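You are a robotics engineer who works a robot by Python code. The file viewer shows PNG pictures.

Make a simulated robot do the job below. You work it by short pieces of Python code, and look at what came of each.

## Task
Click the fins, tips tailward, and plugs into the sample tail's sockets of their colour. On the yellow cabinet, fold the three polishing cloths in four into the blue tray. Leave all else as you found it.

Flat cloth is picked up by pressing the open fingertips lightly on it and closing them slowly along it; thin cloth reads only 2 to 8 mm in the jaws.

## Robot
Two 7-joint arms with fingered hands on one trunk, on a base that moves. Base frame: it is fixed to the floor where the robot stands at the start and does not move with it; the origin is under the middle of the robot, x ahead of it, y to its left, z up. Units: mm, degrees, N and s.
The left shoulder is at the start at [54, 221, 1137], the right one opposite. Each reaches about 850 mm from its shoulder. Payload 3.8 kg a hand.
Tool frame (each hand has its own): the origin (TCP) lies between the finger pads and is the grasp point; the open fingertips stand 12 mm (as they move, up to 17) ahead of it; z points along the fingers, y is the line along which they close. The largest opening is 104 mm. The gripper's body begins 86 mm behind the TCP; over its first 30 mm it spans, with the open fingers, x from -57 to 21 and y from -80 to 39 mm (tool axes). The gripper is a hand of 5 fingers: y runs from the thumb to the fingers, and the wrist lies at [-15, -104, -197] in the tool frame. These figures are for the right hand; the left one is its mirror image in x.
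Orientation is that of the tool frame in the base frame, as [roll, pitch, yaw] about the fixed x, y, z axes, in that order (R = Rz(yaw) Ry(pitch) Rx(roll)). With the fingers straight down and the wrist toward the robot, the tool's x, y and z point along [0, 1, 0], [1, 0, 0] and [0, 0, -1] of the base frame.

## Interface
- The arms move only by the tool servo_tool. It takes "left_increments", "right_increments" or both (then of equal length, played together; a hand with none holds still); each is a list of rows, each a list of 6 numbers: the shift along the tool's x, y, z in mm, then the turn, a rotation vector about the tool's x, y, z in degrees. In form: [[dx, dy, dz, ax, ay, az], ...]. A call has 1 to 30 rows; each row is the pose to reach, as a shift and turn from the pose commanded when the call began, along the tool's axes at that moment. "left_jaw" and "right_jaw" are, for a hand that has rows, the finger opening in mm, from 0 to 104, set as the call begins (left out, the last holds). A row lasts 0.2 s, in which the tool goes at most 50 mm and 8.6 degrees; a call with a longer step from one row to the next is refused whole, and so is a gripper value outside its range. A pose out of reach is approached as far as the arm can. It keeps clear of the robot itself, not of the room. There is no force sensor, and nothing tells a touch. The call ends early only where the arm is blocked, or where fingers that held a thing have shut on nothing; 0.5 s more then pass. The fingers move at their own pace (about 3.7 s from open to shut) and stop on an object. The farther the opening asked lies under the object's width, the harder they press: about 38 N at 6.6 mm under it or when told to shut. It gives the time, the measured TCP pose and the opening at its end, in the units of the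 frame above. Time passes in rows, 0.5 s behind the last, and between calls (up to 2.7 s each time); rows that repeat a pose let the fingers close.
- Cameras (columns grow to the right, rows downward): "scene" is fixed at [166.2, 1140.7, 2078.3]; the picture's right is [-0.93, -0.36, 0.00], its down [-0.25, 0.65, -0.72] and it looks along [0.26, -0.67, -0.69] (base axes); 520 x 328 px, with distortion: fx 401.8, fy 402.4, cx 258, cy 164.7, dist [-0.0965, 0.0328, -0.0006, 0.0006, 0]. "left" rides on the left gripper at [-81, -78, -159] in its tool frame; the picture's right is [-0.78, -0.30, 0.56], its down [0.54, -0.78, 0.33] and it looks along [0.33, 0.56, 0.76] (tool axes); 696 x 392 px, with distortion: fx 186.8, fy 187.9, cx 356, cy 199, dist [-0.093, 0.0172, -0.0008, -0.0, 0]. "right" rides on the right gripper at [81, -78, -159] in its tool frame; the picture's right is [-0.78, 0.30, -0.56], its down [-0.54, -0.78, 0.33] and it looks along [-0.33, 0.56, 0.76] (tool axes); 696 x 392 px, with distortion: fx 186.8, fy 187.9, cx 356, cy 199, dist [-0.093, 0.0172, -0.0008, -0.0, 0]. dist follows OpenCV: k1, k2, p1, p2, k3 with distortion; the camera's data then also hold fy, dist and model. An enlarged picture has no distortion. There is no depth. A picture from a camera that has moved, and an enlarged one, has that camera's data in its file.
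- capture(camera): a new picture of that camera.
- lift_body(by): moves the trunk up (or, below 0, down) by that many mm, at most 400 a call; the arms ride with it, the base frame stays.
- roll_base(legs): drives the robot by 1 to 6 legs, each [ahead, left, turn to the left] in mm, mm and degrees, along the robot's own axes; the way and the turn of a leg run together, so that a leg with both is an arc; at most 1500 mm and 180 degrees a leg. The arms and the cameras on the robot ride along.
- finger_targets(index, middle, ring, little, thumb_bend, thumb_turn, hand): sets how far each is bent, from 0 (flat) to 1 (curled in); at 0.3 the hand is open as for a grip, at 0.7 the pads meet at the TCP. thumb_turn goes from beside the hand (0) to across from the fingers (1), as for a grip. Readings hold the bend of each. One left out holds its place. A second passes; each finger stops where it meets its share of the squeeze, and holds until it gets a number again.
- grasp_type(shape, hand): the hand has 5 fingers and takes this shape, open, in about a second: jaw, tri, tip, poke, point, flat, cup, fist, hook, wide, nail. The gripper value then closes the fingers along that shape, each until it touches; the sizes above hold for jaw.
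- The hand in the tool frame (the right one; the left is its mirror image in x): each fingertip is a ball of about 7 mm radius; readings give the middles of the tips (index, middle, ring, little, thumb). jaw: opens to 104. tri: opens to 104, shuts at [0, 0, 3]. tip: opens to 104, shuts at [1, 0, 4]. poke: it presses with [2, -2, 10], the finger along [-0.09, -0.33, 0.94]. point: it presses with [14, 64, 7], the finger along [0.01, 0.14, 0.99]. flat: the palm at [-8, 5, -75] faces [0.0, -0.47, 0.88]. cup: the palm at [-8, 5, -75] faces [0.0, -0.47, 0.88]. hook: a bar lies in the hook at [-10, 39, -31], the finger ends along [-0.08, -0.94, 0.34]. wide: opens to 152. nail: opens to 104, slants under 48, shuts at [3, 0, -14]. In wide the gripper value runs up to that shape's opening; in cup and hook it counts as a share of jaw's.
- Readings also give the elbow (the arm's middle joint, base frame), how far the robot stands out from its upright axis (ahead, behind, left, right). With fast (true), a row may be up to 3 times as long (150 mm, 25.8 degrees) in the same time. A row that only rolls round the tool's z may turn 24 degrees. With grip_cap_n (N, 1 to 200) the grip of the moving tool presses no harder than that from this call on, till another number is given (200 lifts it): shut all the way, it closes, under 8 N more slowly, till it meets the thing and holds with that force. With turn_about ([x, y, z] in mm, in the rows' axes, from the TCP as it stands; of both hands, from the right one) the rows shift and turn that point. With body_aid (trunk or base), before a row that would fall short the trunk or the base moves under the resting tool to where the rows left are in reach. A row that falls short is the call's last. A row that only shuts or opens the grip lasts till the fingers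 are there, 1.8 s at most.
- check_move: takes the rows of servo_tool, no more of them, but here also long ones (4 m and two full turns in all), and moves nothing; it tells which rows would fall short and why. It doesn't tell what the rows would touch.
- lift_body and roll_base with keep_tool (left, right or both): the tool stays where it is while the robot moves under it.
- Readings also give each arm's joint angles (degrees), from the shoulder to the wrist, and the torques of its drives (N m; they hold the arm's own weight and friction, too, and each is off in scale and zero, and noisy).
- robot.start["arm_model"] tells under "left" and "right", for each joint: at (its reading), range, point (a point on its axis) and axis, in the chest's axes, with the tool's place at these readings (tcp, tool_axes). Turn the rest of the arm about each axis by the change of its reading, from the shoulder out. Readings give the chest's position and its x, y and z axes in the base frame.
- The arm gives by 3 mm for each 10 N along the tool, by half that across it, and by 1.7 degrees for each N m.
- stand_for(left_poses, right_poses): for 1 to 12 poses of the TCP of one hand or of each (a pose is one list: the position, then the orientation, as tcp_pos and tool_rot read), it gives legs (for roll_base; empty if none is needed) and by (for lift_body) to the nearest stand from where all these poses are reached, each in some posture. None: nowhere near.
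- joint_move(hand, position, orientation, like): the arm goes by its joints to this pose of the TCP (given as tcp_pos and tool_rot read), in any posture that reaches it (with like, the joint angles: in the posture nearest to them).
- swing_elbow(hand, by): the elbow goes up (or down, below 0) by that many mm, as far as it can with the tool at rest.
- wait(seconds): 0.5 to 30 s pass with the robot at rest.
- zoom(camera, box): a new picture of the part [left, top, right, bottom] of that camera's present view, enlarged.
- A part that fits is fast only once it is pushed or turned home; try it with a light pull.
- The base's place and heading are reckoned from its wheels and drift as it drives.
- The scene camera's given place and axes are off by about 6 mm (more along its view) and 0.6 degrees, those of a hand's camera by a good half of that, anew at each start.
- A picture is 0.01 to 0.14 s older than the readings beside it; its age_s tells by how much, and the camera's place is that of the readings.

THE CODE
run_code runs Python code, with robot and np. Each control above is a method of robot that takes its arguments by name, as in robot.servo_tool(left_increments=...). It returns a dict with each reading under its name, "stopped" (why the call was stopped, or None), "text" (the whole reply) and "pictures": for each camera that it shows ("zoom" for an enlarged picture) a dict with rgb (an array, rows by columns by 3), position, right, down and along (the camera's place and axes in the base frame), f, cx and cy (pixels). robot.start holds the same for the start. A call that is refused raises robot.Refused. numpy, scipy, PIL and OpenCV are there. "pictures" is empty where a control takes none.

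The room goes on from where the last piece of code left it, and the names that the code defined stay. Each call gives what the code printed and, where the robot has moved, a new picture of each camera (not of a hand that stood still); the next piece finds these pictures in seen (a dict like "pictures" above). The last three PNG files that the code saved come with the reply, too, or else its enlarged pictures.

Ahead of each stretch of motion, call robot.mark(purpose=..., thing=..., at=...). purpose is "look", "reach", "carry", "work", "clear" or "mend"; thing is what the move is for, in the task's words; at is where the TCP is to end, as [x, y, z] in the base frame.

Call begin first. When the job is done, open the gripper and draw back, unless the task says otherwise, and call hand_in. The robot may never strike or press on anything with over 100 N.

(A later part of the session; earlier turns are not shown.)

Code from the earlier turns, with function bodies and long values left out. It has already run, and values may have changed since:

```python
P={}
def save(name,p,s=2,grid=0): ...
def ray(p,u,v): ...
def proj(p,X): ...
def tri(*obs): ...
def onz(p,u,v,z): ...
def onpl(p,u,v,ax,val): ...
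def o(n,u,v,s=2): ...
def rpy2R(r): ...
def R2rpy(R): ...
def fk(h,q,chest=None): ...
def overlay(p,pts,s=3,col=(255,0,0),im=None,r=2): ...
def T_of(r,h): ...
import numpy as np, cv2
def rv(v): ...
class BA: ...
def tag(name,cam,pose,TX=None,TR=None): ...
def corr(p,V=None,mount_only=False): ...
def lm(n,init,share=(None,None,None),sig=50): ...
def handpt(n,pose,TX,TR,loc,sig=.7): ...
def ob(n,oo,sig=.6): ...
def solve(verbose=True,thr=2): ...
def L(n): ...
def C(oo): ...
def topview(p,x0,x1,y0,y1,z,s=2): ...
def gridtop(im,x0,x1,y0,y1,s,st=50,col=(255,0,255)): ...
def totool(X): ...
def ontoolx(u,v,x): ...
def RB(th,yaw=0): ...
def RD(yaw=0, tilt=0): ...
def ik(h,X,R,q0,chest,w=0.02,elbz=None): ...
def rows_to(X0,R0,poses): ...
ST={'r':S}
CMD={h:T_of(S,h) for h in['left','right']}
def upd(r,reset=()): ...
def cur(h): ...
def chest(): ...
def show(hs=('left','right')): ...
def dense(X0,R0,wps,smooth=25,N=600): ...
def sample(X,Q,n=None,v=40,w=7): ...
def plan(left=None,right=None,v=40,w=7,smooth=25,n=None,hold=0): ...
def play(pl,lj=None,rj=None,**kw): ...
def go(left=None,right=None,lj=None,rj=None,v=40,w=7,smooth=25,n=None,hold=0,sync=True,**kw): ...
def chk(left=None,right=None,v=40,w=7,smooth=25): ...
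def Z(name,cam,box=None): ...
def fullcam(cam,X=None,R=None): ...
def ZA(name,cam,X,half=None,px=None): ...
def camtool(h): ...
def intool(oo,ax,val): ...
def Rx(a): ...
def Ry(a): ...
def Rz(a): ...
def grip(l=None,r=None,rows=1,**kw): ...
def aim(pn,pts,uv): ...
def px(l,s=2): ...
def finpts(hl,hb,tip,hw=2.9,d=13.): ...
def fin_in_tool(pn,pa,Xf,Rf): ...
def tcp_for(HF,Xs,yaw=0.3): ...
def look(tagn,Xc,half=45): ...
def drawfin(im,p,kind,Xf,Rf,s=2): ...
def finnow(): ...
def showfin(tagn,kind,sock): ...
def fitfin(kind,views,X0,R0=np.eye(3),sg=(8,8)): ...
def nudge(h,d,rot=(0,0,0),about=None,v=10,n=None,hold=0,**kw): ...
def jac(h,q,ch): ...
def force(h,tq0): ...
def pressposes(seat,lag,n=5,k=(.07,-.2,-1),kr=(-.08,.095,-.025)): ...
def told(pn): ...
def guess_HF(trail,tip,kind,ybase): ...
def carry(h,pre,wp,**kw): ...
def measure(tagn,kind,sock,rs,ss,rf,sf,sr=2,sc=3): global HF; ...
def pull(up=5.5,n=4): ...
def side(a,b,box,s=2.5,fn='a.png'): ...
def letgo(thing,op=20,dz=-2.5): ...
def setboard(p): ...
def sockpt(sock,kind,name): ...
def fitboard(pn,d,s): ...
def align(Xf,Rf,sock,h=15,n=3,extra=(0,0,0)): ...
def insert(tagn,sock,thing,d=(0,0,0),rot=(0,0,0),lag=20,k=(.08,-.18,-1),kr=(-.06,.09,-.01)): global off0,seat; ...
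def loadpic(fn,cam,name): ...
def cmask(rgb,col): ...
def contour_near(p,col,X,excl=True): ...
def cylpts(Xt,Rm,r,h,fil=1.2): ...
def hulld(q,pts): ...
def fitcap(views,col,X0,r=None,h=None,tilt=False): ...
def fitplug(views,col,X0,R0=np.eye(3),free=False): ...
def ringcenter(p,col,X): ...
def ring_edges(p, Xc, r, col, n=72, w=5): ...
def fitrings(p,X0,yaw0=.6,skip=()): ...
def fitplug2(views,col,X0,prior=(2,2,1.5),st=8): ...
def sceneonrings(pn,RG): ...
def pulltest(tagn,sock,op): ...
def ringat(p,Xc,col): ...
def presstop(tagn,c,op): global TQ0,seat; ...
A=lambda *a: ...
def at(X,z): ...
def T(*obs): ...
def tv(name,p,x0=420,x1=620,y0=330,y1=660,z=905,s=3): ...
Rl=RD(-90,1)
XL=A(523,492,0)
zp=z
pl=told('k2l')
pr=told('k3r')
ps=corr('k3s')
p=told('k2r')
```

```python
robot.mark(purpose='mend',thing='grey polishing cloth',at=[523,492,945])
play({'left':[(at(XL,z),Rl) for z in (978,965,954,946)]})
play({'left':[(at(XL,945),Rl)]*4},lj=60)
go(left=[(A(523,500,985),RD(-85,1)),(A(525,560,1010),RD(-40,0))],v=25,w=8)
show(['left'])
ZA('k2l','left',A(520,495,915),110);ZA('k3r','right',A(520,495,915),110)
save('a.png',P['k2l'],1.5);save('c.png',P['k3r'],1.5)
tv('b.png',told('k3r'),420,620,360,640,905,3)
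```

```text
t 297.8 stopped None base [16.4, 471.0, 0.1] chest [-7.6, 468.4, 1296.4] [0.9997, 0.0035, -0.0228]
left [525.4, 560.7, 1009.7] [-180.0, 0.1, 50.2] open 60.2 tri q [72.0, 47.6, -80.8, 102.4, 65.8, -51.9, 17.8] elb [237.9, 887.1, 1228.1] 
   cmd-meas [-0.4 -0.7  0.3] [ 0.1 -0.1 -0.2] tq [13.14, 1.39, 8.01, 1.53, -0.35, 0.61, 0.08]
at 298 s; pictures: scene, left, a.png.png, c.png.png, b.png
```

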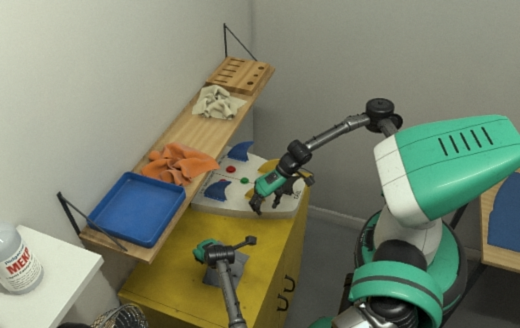

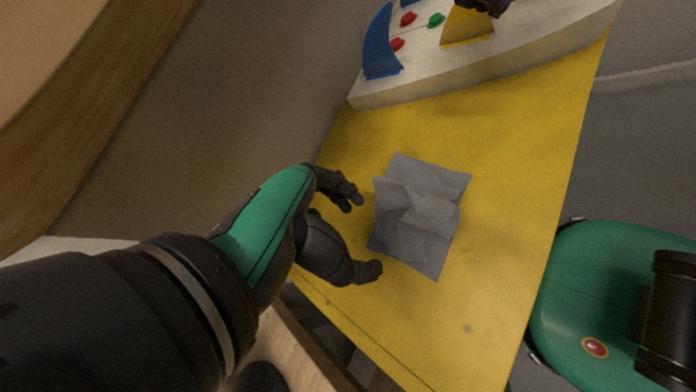

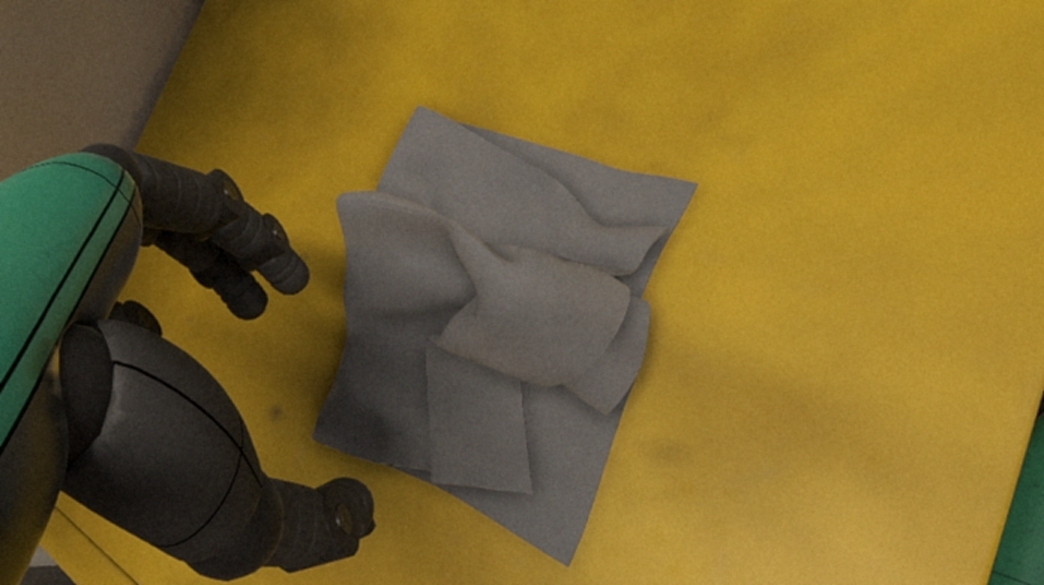

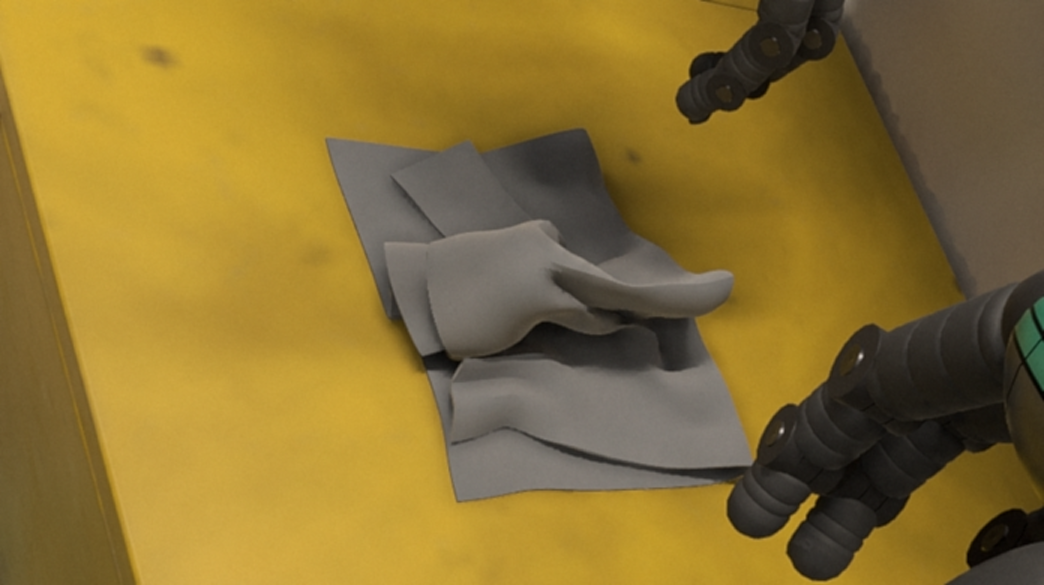

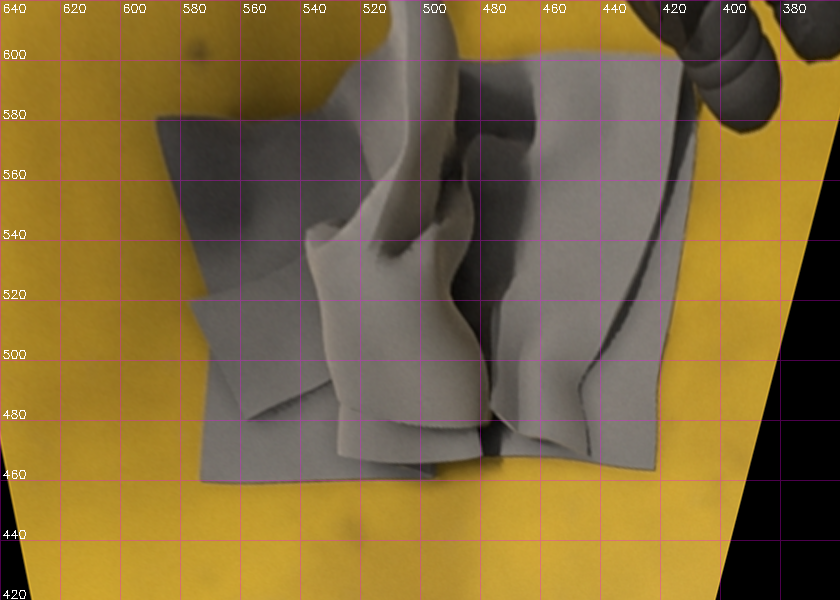

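```python
def RH(h,yaw,roll=0,tilt=0):
    return Rz(yaw)@Rx(roll if h=='right' else -roll)@RD(0,tilt)
def tips(h,op):
    s=1 if h=='right' else -1; y=op/2+7
    return A(9*s,y,4.2),A(-9*s,y,4.2),A(0,-y,2.9)
def press_pose(h,M,yaw,roll,op,z,bias=0):
    # M: xy of the middle between thumb and finger pair; z: height of the tips' lowest points
    ti,tm,tt=tips(h,op)
    t=0
    for _ in range(3):
        R=RH(h,yaw,roll,t)
        zf=min((R@ti)[2],(R@tm)[2]);zt=(R@tt)[2]
        t+=np.degrees((zt-zf)/(op+14)/np.cos(np.radians(roll)))
    R=RH(h,yaw,roll,t+bias)
    zf=min((R@ti)[2],(R@tm)[2]);zt=(R@tt)[2]
    c=R@((ti+tm)/4+tt/2)
    return A(M[0]-c[0],M[1]-c[1],z+7.9-(zf+zt)/2),R
for h in ['left','right']:
    for roll in [0,25]:
        X,R=press_pose(h,(0,0),0,roll,60,905);print(h,roll,X.round(1),R2rpy(R))
pl=told('k2l')
for uv in [(568,567),(531,493),(432,483),(313,437),(697,184),(666,228),(418,107)]: print(uv,onz(pl,*px(uv,1.5),905).round(1))
Lw=[press_pose('left',(528,566),7,25,61,975),press_pose('left',(528,566),7,25,61,912)]
Rw=[press_pose('right',(529,446),-10,25,86,985),press_pose('right',(529,446),-10,25,86,912)]
chk(left=Lw,right=Rw)
```

```text
left 0 [ -0.1   0.  916.4] [178.99   0.    90.  ]
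left 25 [ -0.3   1.5 918. ] [175.74  25.    90.  ]
right 0 [ -0.1   0.  916.4] [178.99   0.    90.  ]
right 25 [ -0.3  -1.5 918. ] [175.74 -25.    90.  ]
(568, 567) [459.2 581.6 905. ]
(531, 493) [479.2 563.9 905. ]
(432, 483) [515.8 577.9 905. ]
(313, 437) [576.7 584.8 905. ]
(697, 184) [463.8 430.6 905. ]
(666, 228) [468.4 450.4 905. ]
(418, 107) [596.6 410.7 905. ]
12 rows: every row is in reach
at 298 s; pictures: scene
```

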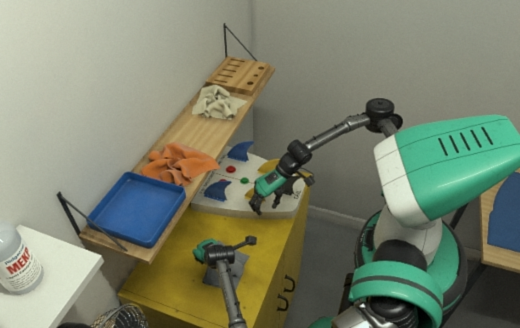

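```python
robot.mark(purpose='mend',thing='grey polishing cloth, both ends',at=[528,562,915])
ML=A(528,561);MR=A(529,446)
Lw=[press_pose('left',ML+A(0,8),-5,18,61,975),press_pose('left',ML,6,25,61,945),press_pose('left',ML,6,25,61,912)]
Rw=[press_pose('right',MR+A(-15,-30),5,18,86,990),press_pose('right',MR,-10,25,86,945),press_pose('right',MR,-10,25,86,912)]
go(left=Lw,right=Rw,lj=61,rj=86,v=22,w=7,smooth=15)
show(['left','right'])
def tq(h): return np.array(ST['r'][h+'_joint torques'])
def press(spec,ftarget,z0=905,zmin=897):
    # spec: {h:(M,yaw,roll,op,bias)}; steps down till the force is reached; returns z per hand
    t0={h:tq(h) for h in spec};z={h:z0 for h in spec};done=set()
    for k in range(5):
        play({h:[press_pose(h,*spec[h][:4],z[h],*spec[h][4:])] for h in spec})
        out=[]
        for h in spec:
            f=np.ravel(force(h,t0[h]))[2];dz=cur(h)[0][2]-CMD[h][0][2]
            out.append((h,round(z[h],1),round(f,1),round(dz,1)))
            fe=(f+1.8*dz)/2
            if fe>ftarget[h]-1.0 or z[h]<=zmin: done.add(h)
            elif h not in done: z[h]-=min(2.5,max(0.8,(ftarget[h]-fe)/1.8))
        print(out)
        if len(done)==len(spec): break
    return z,t0
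zz,t0=press({'left':(ML,6,25,61),'right':(MR,-10,25,86)},{'left':6.5,'right':4.5},z0=903)
ZA('k2l','left',A(520,505,915),110);ZA('k3r','right',A(520,495,915),110)
save('a.png',P['k2l'],1.5);save('c.png',P['k3r'],1.5)
```

```text
t 301.3 stopped None base [16.4, 471.0, 0.1] chest [-7.4, 468.6, 1295.5] [0.9997, 0.0035, -0.0233]
left [527.3, 561.5, 925.5] [176.1, 24.8, 95.9] open 60.5 tri q [49.1, 48.8, -74.0, 105.4, 24.2, -45.9, 87.1] elb [195.1, 890.9, 1156.9] 
   cmd-meas [ 0.3  1.  -0.5] [-0.2 -0.3  0.2] tq [12.02, 4.06, 6.77, 3.2, -0.7, 0.42, -0.03]
right [528.8, 444.9, 926.1] [176.9, -25.2, 79.9] open 86.4 tri q [56.4, 38.2, -82.8, 102.4, 18.9, -54.7, 100.6] elb [238.9, 90.7, 1156.2] 
   cmd-meas [-0.3 -0.3 -1.1] [-0.2 -0.   0.1] tq [17.2, 1.2, 7.73, 3.4, -0.43, 0.44, 0.0]
[('left', 903, np.float64(0.5), np.float64(1.7)), ('right', 903, np.float64(1.7), np.float64(1.5))]
[('left', 900.5, np.float64(5.5), np.float64(2.7)), ('right', np.float64(901.7), np.float64(2.7), np.float64(2.4))]
[('left', 899.7, np.float64(4.9), np.float64(4.5)), ('right', np.float64(900.9), np.float64(4.9), np.float64(3.1))]
at 304 s; pictures: scene, right, left, a.png.png, c.png.png
```

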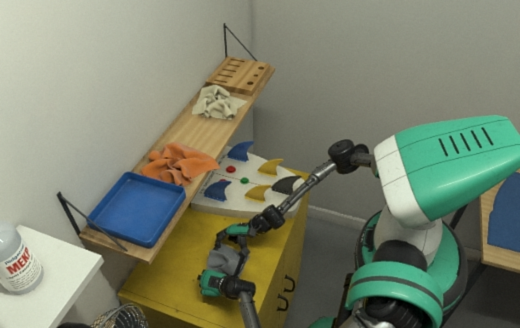

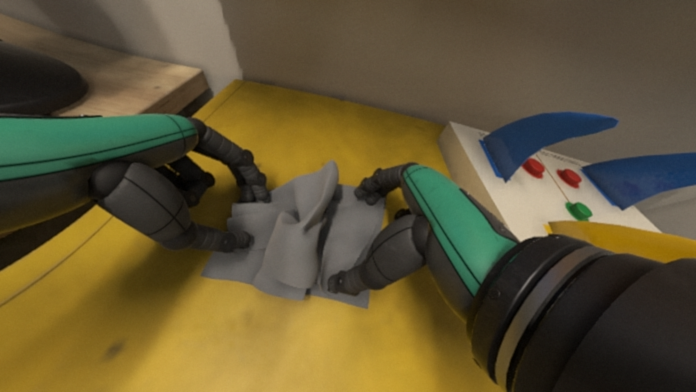

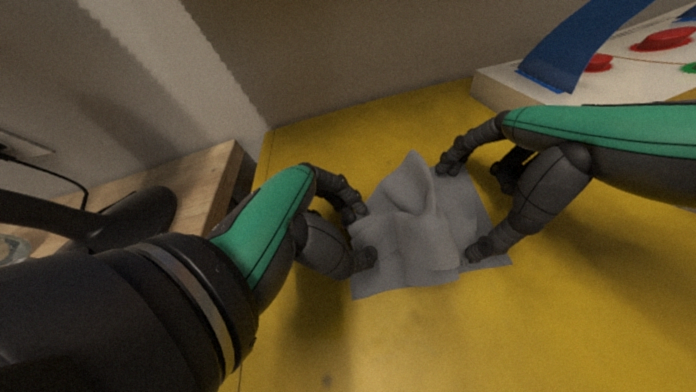

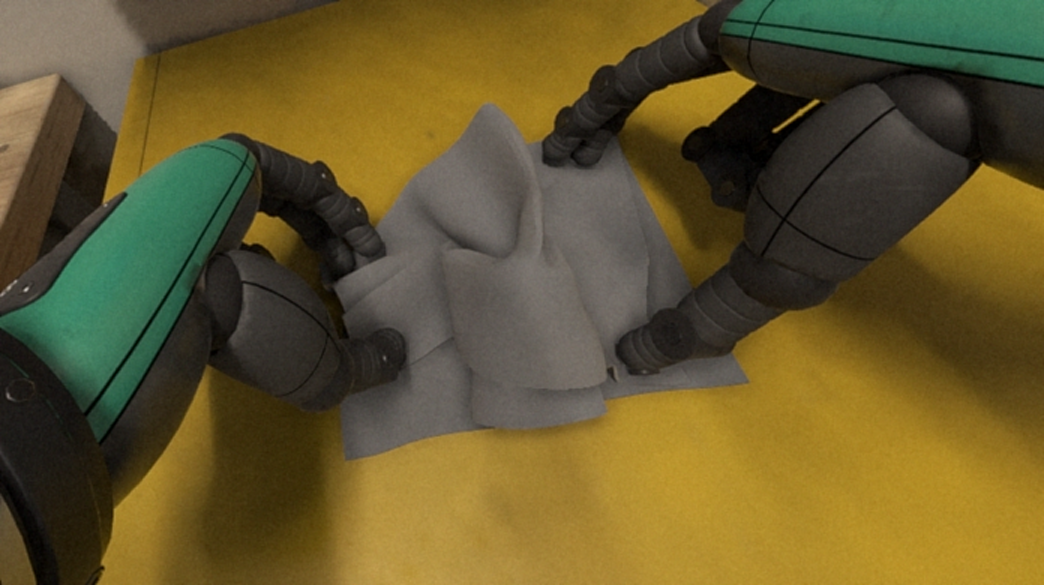

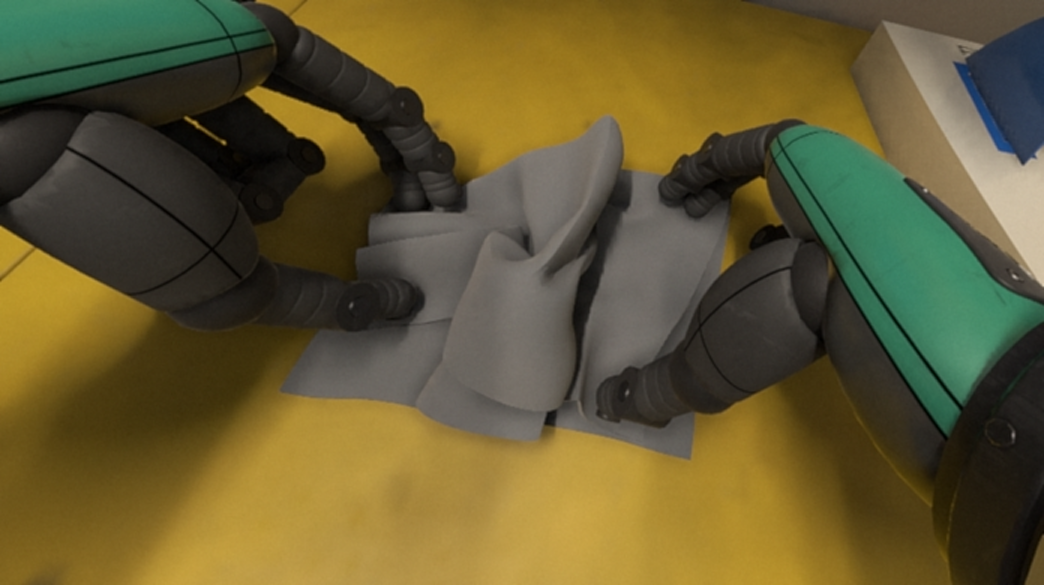

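```python
N=9;rowsL=[];rowsR=[]
for k in range(1,N+1):
    s=k/N;so=min(1,k/6)
    opL=61+34*so
    rowsL.append(press_pose('left',ML+A(-17*so,57*s),6-16*s,25-12*s,opL,zz['left']))
    rowsR.append(press_pose('right',MR+A(0,-58*s),-10+14*s,25-12*s,86,zz['right']))
play({'left':rowsL,'right':rowsR},lj=95)
show(['left','right'])
print(np.round(force('left',t0['left']),1),np.round(force('right',t0['right']),1))
ZA('k2l','left',A(520,505,905),130);ZA('k3r','right',A(520,495,905),130);ZA('k3s','scene',A(520,505,905),130)
save('a.png',P['k2l'],1.5);save('c.png',P['k3r'],1.5);save('b.png',P['k3s'],2)
```

```text
t 306.4 stopped None base [16.4, 471.0, 0.1] chest [-8.6, 468.5, 1295.2] [0.9997, 0.0036, -0.0224]
left [511.0, 617.0, 915.9] [178.4, 13.4, 79.8] open 95.0 tri q [58.7, 56.2, -83.0, 104.2, 43.2, -39.5, 58.0] elb [189.9, 917.0, 1197.0] 
   cmd-meas [ 0.   1.8 -3.8] [ 0.4 -0.2  0.2] tq [9.83, 6.54, 5.05, 0.49, -0.76, -0.15, -0.26]
right [528.1, 390.4, 916.6] [177.8, -13.7, 94.1] open 85.3 tri q [64.0, 44.6, -89.0, 101.1, 32.9, -47.6, 77.0] elb [237.0, 64.0, 1190.0] 
   cmd-meas [ 0.8 -3.2 -3.3] [-0.7  0.2 -0. ] tq [13.7, 3.75, 5.42, 0.66, -0.3, -0.28, -0.23]
[-3.  -3.6  6.1  0.5 -0.2  0.5] [-3.3  2.6  7.7 -0.3 -0.2 -0.4]
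at 307 s; pictures: scene, right, left, a.png.png, c.png.png, b.png.png
```

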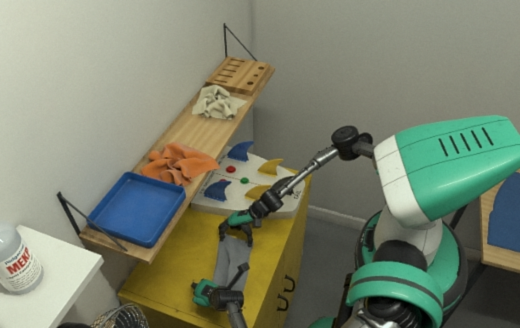

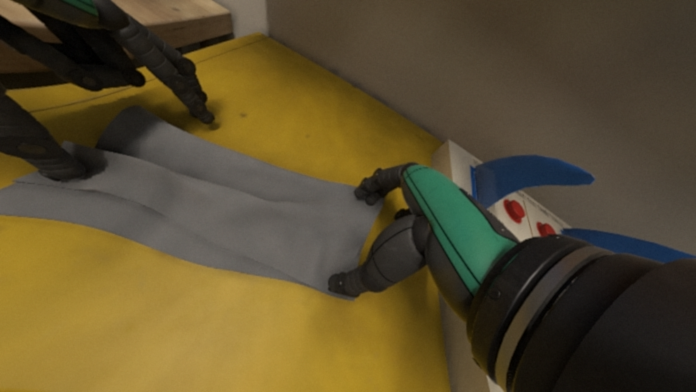

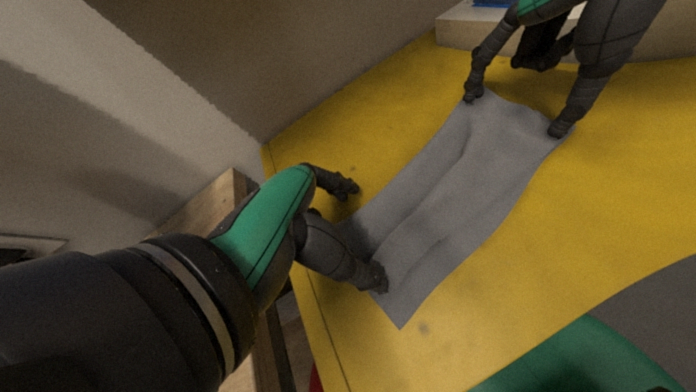

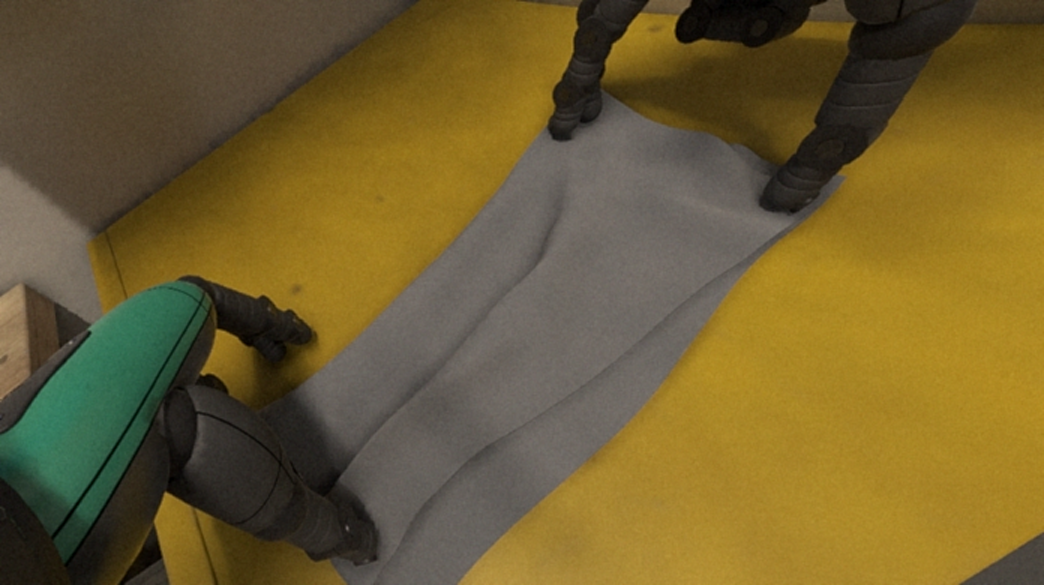

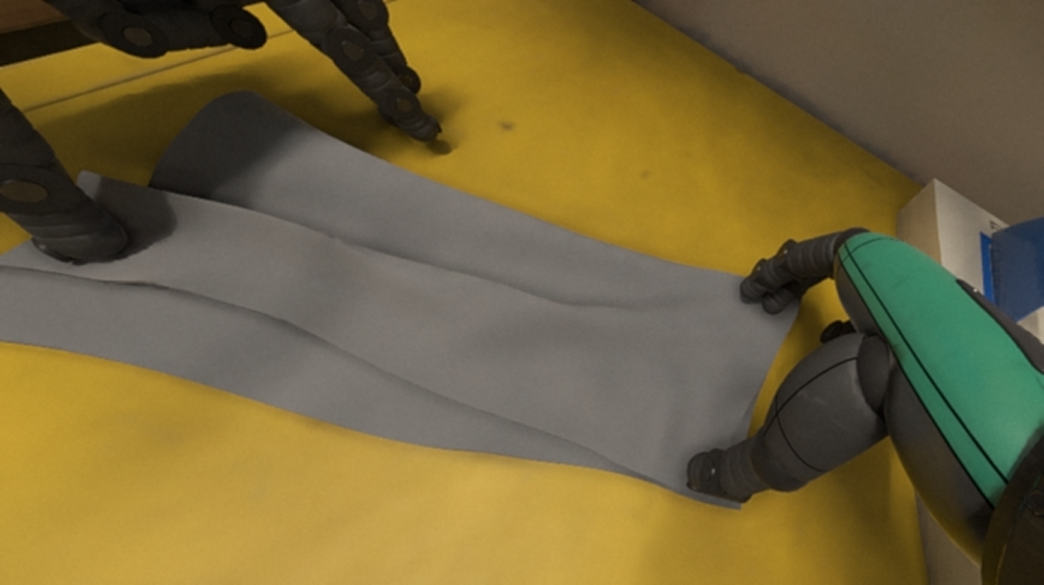

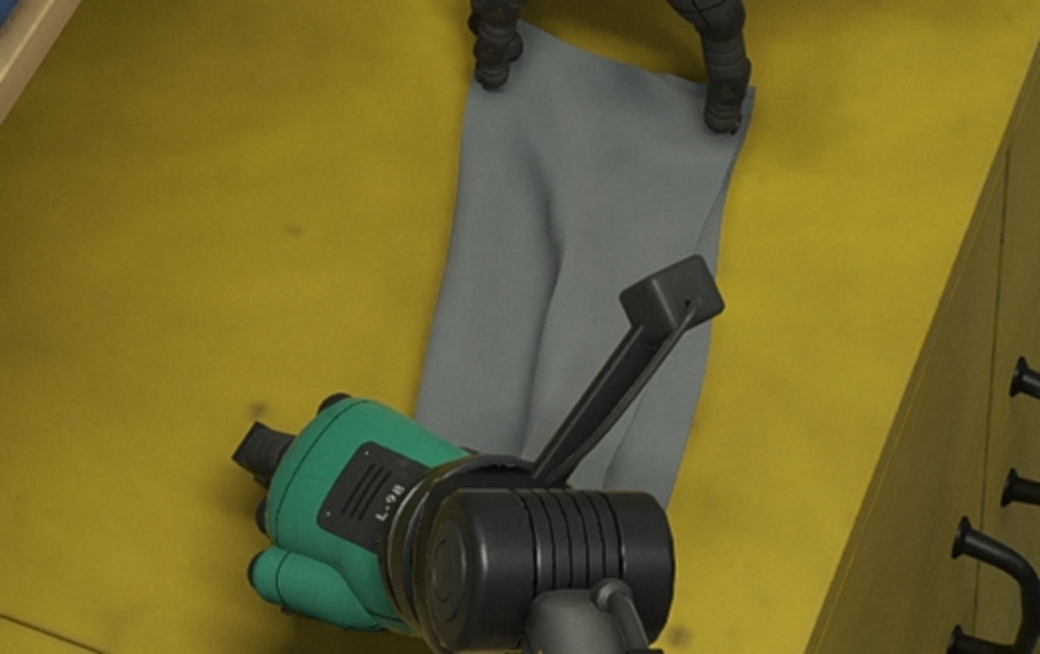

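```python
print(ST['r']['left_fingertips'],ST['r']['right_fingertips'])
def tipsw(h):
    X,R=cur(h);return np.array([X+R@np.array(t) for t in np.array(ST['r'][h+'_fingertips'])[[0,1,4]]]).round(1)
print(tipsw('left'),tipsw('right'))
Z('k2L','left');Z('k2R','right')
tv('a.png',told('k2L'),400,620,340,670,905,3);tv('b.png',told('k2R'),400,620,340,670,905,3)
ZA('k2l','left',A(460,625,905),60);save('c.png',P['k2l'],1.5)
```

```text
[[-8.5, 53.9, 3.2], [8.9, 54.1, 3.3], [25.3, -6.9, -55.3], [36.9, -8.2, -63.0], [-2.1, -52.9, 4.2]] [[9.1, 49.7, 4.3], [-9.0, 50.6, 4.0], [-24.8, -6.4, -54.5], [-36.2, -8.1, -62.6], [-0.4, -50.0, 2.4]]
[[562.6 598.9 916.2]
 [565.8 615.5 912.1]
 [458.5 623.  910.9]] [[577.1 403.3 916.4]
 [579.3 385.8 912.5]
 [478.3 387.5 912.3]]
at 307 s; pictures: a.png, b.png, c.png.png
```

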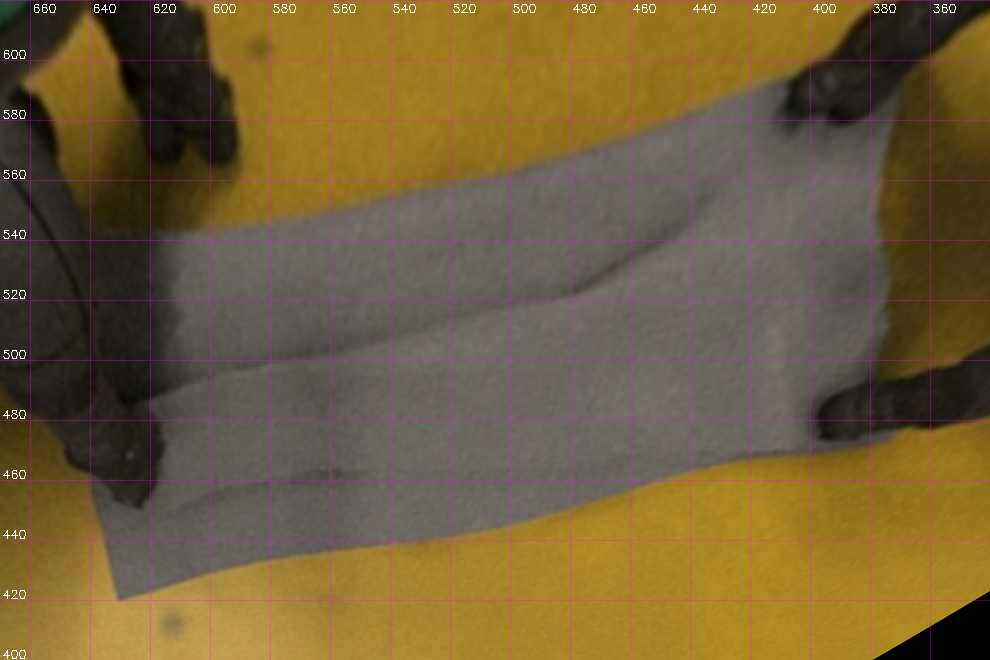

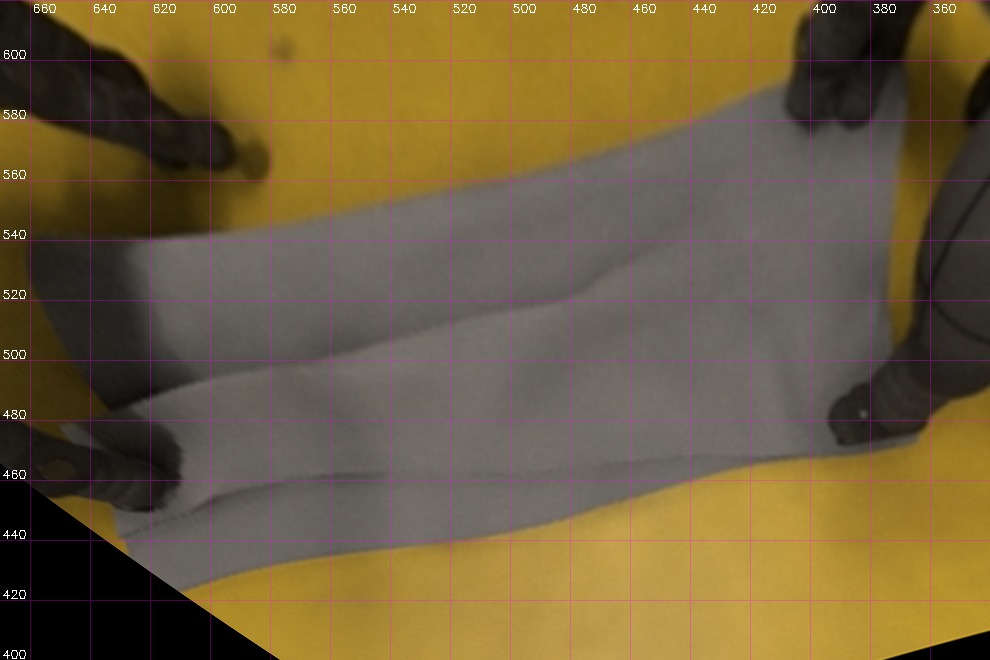

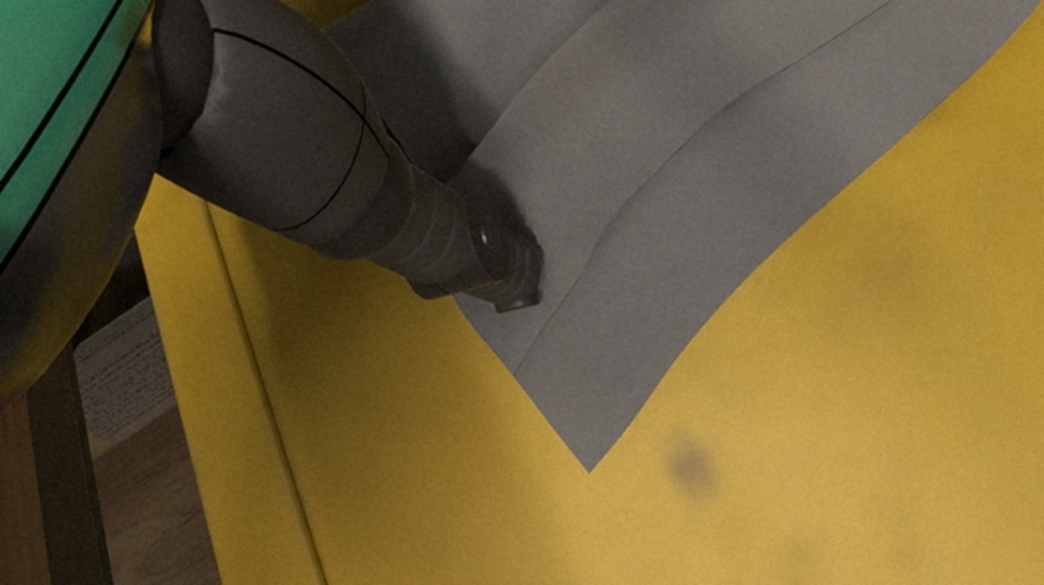

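```python
robot.mark(purpose='mend',thing='grey polishing cloth, left corner',at=[475,624,915])
M0=A(512,620);M1=A(486,625)
X0,R0=CMD['left']
rows=[(X0+A(0,-1,9),R0),(X0+A(0,-1,20),R0)]
play({'left':rows})
rows=[press_pose('left',M0+(M1-M0)*k/7,-10+18*k/7,13-13*k/7,95-41*min(1,k/7),921) for k in range(1,8)]+[press_pose('left',M1,8,0,54,911,-0.7)]
play({'left':rows},lj=54)
zl,t0l=press({'left':(M1,8,0,54,-0.7)},{'left':8},z0=901.5)
print(tipsw('left'),np.round(force('left',t0l['left']),2))
u=A(np.cos(np.radians(8)),np.sin(np.radians(8)))
rows=[press_pose('left',M1-u*12*k/4,8,0,54+24*k/4,zl['left'],-0.7) for k in range(1,5)]
play({'left':rows},lj=78)
print(tipsw('left'),np.round(force('left',t0l['left']),2))
ZA('k2l','left',A(470,615,905),70);save('c.png',P['k2l'],1.5)
Z('k2L','left');tv('a.png',told('k2L'),400,620,340,670,905,3)
```

```text
[('left', 901.5, np.float64(3.8), np.float64(3.2))]
[('left', np.float64(899.7), np.float64(6.2), np.float64(4.8))]
[[522.2 620.9 912. ]
 [519.1 637.9 912.5]
 [451.4 619.7 912.5]] [-0.38  0.37  6.21  0.19 -0.67  0.04]
[[519.4 619.7 911.5]
 [507.4 635.2 914.3]
 [451.  617.6 911.7]] [ 3.07 -1.46  6.72  0.46 -0.76  0.26]
at 313 s; pictures: scene, right, left, c.png.png, a.png
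```

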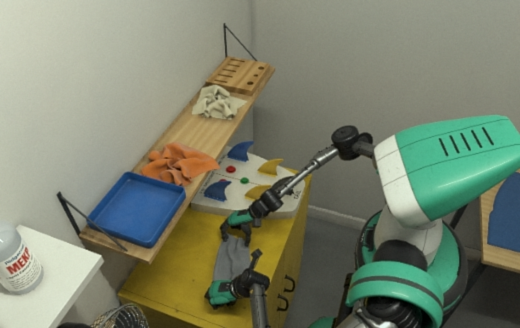

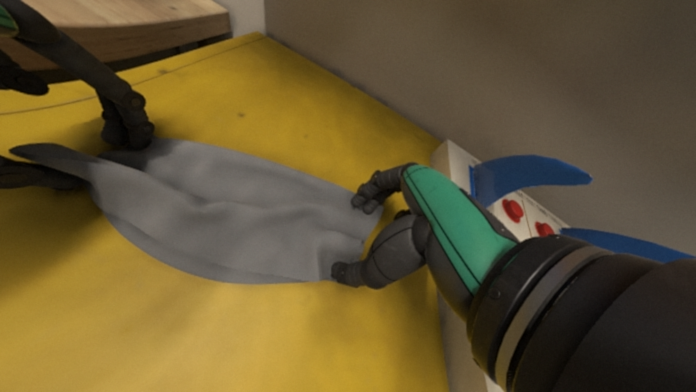

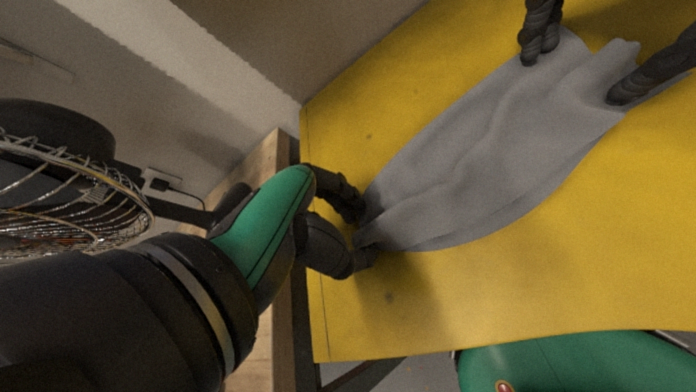

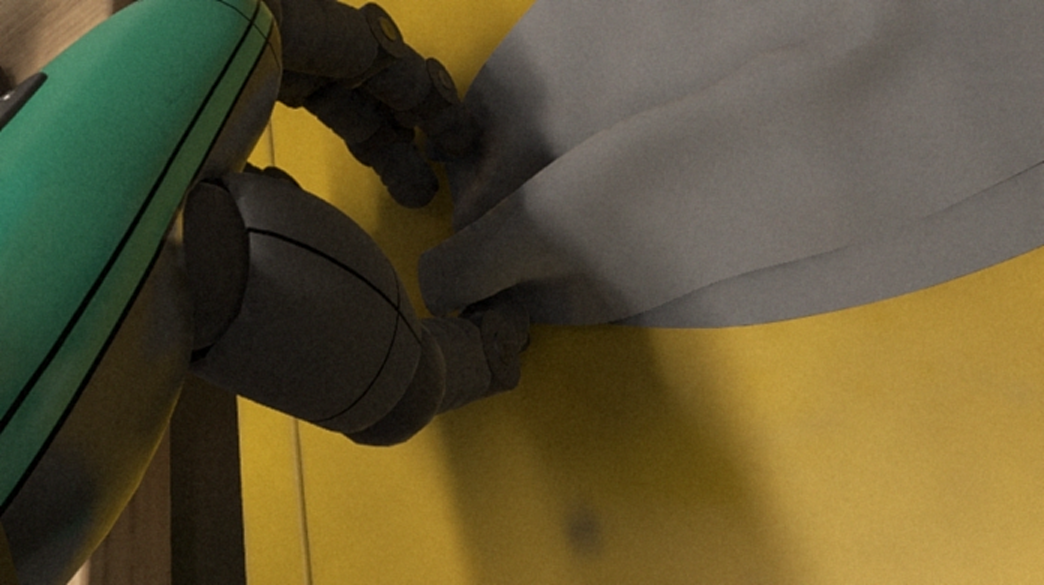

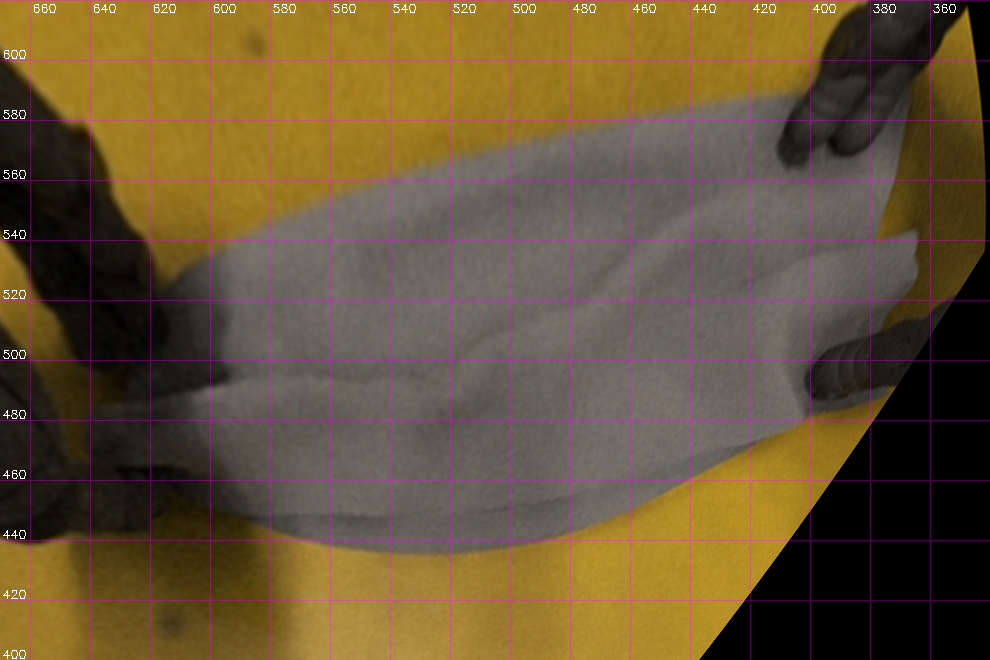

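```python
show(['left','right'])
print(ST['r']['text'][:1500])
print(tipsw('left'),tipsw('right'))
import dis
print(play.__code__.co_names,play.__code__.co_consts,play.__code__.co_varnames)
ZA('k3r','right',A(500,495,905),130);ZA('k3s','scene',A(500,505,905),130)
save('c.png',P['k3r'],1.5);save('b.png',P['k3s'],2)
```

```text
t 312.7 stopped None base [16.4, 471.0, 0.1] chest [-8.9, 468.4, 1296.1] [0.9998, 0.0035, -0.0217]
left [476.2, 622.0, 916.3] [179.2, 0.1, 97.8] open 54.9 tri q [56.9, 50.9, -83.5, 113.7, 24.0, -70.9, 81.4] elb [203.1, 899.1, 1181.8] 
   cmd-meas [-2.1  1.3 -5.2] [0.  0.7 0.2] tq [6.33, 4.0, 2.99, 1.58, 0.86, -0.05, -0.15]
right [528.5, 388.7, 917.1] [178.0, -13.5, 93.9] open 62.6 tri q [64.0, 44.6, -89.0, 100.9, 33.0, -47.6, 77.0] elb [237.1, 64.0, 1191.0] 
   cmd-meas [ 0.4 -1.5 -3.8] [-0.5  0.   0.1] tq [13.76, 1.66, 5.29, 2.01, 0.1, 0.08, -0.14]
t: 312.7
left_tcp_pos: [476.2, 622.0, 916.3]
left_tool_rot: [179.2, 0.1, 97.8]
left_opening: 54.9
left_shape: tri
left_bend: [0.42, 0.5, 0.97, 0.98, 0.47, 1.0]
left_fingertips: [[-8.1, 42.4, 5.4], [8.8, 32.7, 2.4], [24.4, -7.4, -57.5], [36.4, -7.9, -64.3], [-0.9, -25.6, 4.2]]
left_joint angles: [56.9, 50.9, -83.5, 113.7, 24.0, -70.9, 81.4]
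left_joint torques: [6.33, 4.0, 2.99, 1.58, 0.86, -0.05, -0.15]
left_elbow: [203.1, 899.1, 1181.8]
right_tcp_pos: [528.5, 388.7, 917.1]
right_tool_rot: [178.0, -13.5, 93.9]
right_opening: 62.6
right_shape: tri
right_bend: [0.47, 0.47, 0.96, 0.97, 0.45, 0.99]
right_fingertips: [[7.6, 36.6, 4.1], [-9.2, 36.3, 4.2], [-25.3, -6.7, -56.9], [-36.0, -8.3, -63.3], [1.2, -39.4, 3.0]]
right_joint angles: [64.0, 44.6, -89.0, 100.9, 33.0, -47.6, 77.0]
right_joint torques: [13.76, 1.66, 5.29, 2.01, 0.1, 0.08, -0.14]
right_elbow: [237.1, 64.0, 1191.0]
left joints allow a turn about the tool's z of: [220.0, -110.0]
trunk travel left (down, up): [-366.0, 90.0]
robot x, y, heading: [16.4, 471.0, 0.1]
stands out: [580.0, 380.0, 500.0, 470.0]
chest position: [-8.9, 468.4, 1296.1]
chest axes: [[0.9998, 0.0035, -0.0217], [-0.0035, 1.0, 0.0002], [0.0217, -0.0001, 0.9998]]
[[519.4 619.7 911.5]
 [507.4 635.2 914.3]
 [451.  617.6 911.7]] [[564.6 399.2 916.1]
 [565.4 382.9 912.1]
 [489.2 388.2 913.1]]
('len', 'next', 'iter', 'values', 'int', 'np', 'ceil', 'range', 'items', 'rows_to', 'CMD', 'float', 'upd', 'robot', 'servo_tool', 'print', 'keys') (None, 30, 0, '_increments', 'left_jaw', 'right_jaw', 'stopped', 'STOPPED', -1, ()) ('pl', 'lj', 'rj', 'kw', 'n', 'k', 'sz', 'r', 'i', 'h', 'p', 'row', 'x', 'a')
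at 313 s; pictures: c.png.png, b.png.png
```

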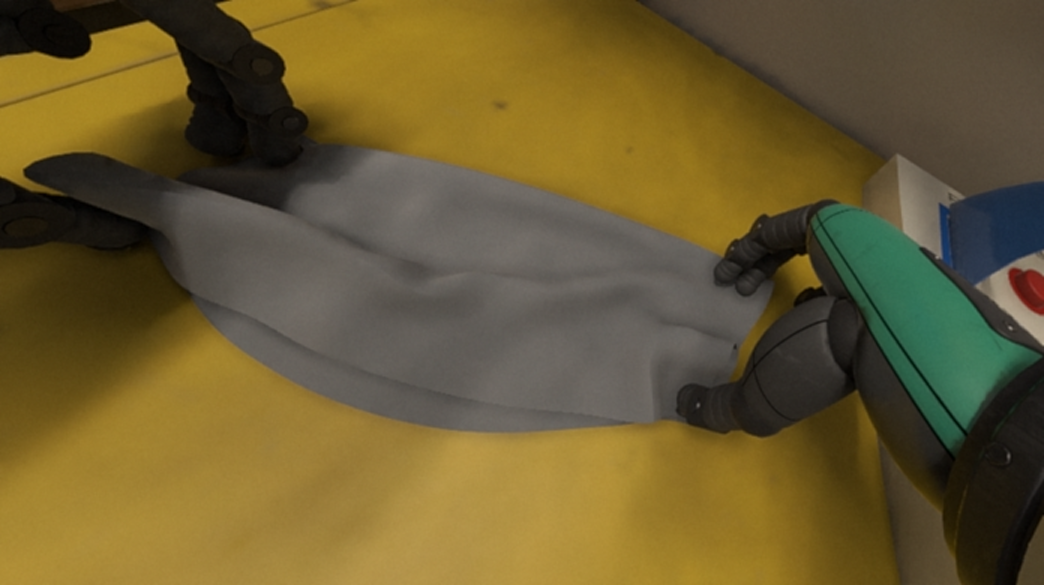

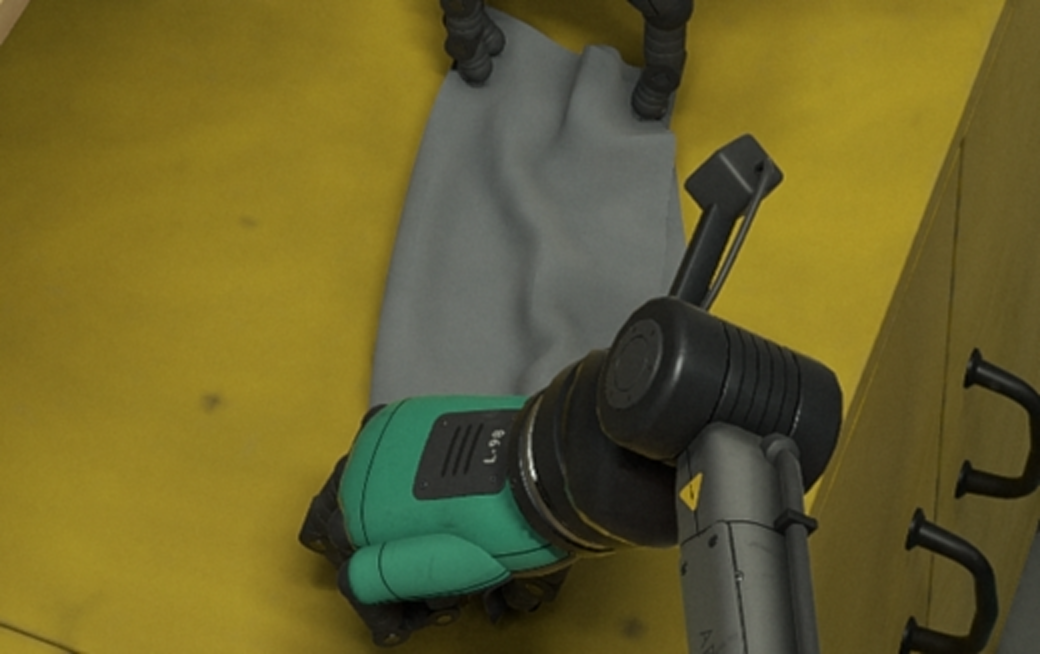

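```python
robot.mark(purpose='clear',thing='grey polishing cloth',at=[490,620,975])
XLc,RLc=CMD['left'];XRc,RRc=CMD['right']
play({'left':[(XLc+A(0,0,z),RLc) for z in (8,20,38,60)],'right':[(XRc+A(0,0,z),RRc) for z in (8,20,38,60)]},lj=78,rj=70)
show(['left','right'])
Z('k2L','left');Z('k2R','right')
tv('a.png',told('k2L'),400,620,340,670,905,3);tv('b.png',told('k2R'),400,620,340,670,905,3)
ZA('k2l','left',A(480,600,905),80);save('c.png',P['k2l'],1.5)
```

```text
t 314.8 stopped None base [16.4, 471.0, 0.1] chest [-7.8, 468.7, 1296.1] [0.9997, 0.0035, -0.0228]
left [473.9, 623.0, 971.5] [-179.9, 0.1, 97.8] open 75.7 tri q [60.7, 53.4, -79.0, 119.2, 31.6, -76.7, 77.8] elb [204.0, 907.0, 1200.1] 
   cmd-meas [ 0.2  0.3 -0.4] [ 0.1 -0.2  0.2] tq [10.91, 2.08, 6.49, 2.07, -1.05, 0.23, 0.0]
right [528.7, 387.6, 974.1] [178.0, -13.4, 93.7] open 69.4 tri q [68.3, 47.3, -85.7, 106.7, 39.6, -53.6, 73.8] elb [237.1, 54.1, 1211.9] 
   cmd-meas [ 0.2 -0.4 -0.8] [-0.4  0.   0.3] tq [17.95, 1.57, 8.63, 2.35, -0.23, 0.5, -0.03]
at 315 s; pictures: scene, right, left, a.png, b.png, c.png.png
```

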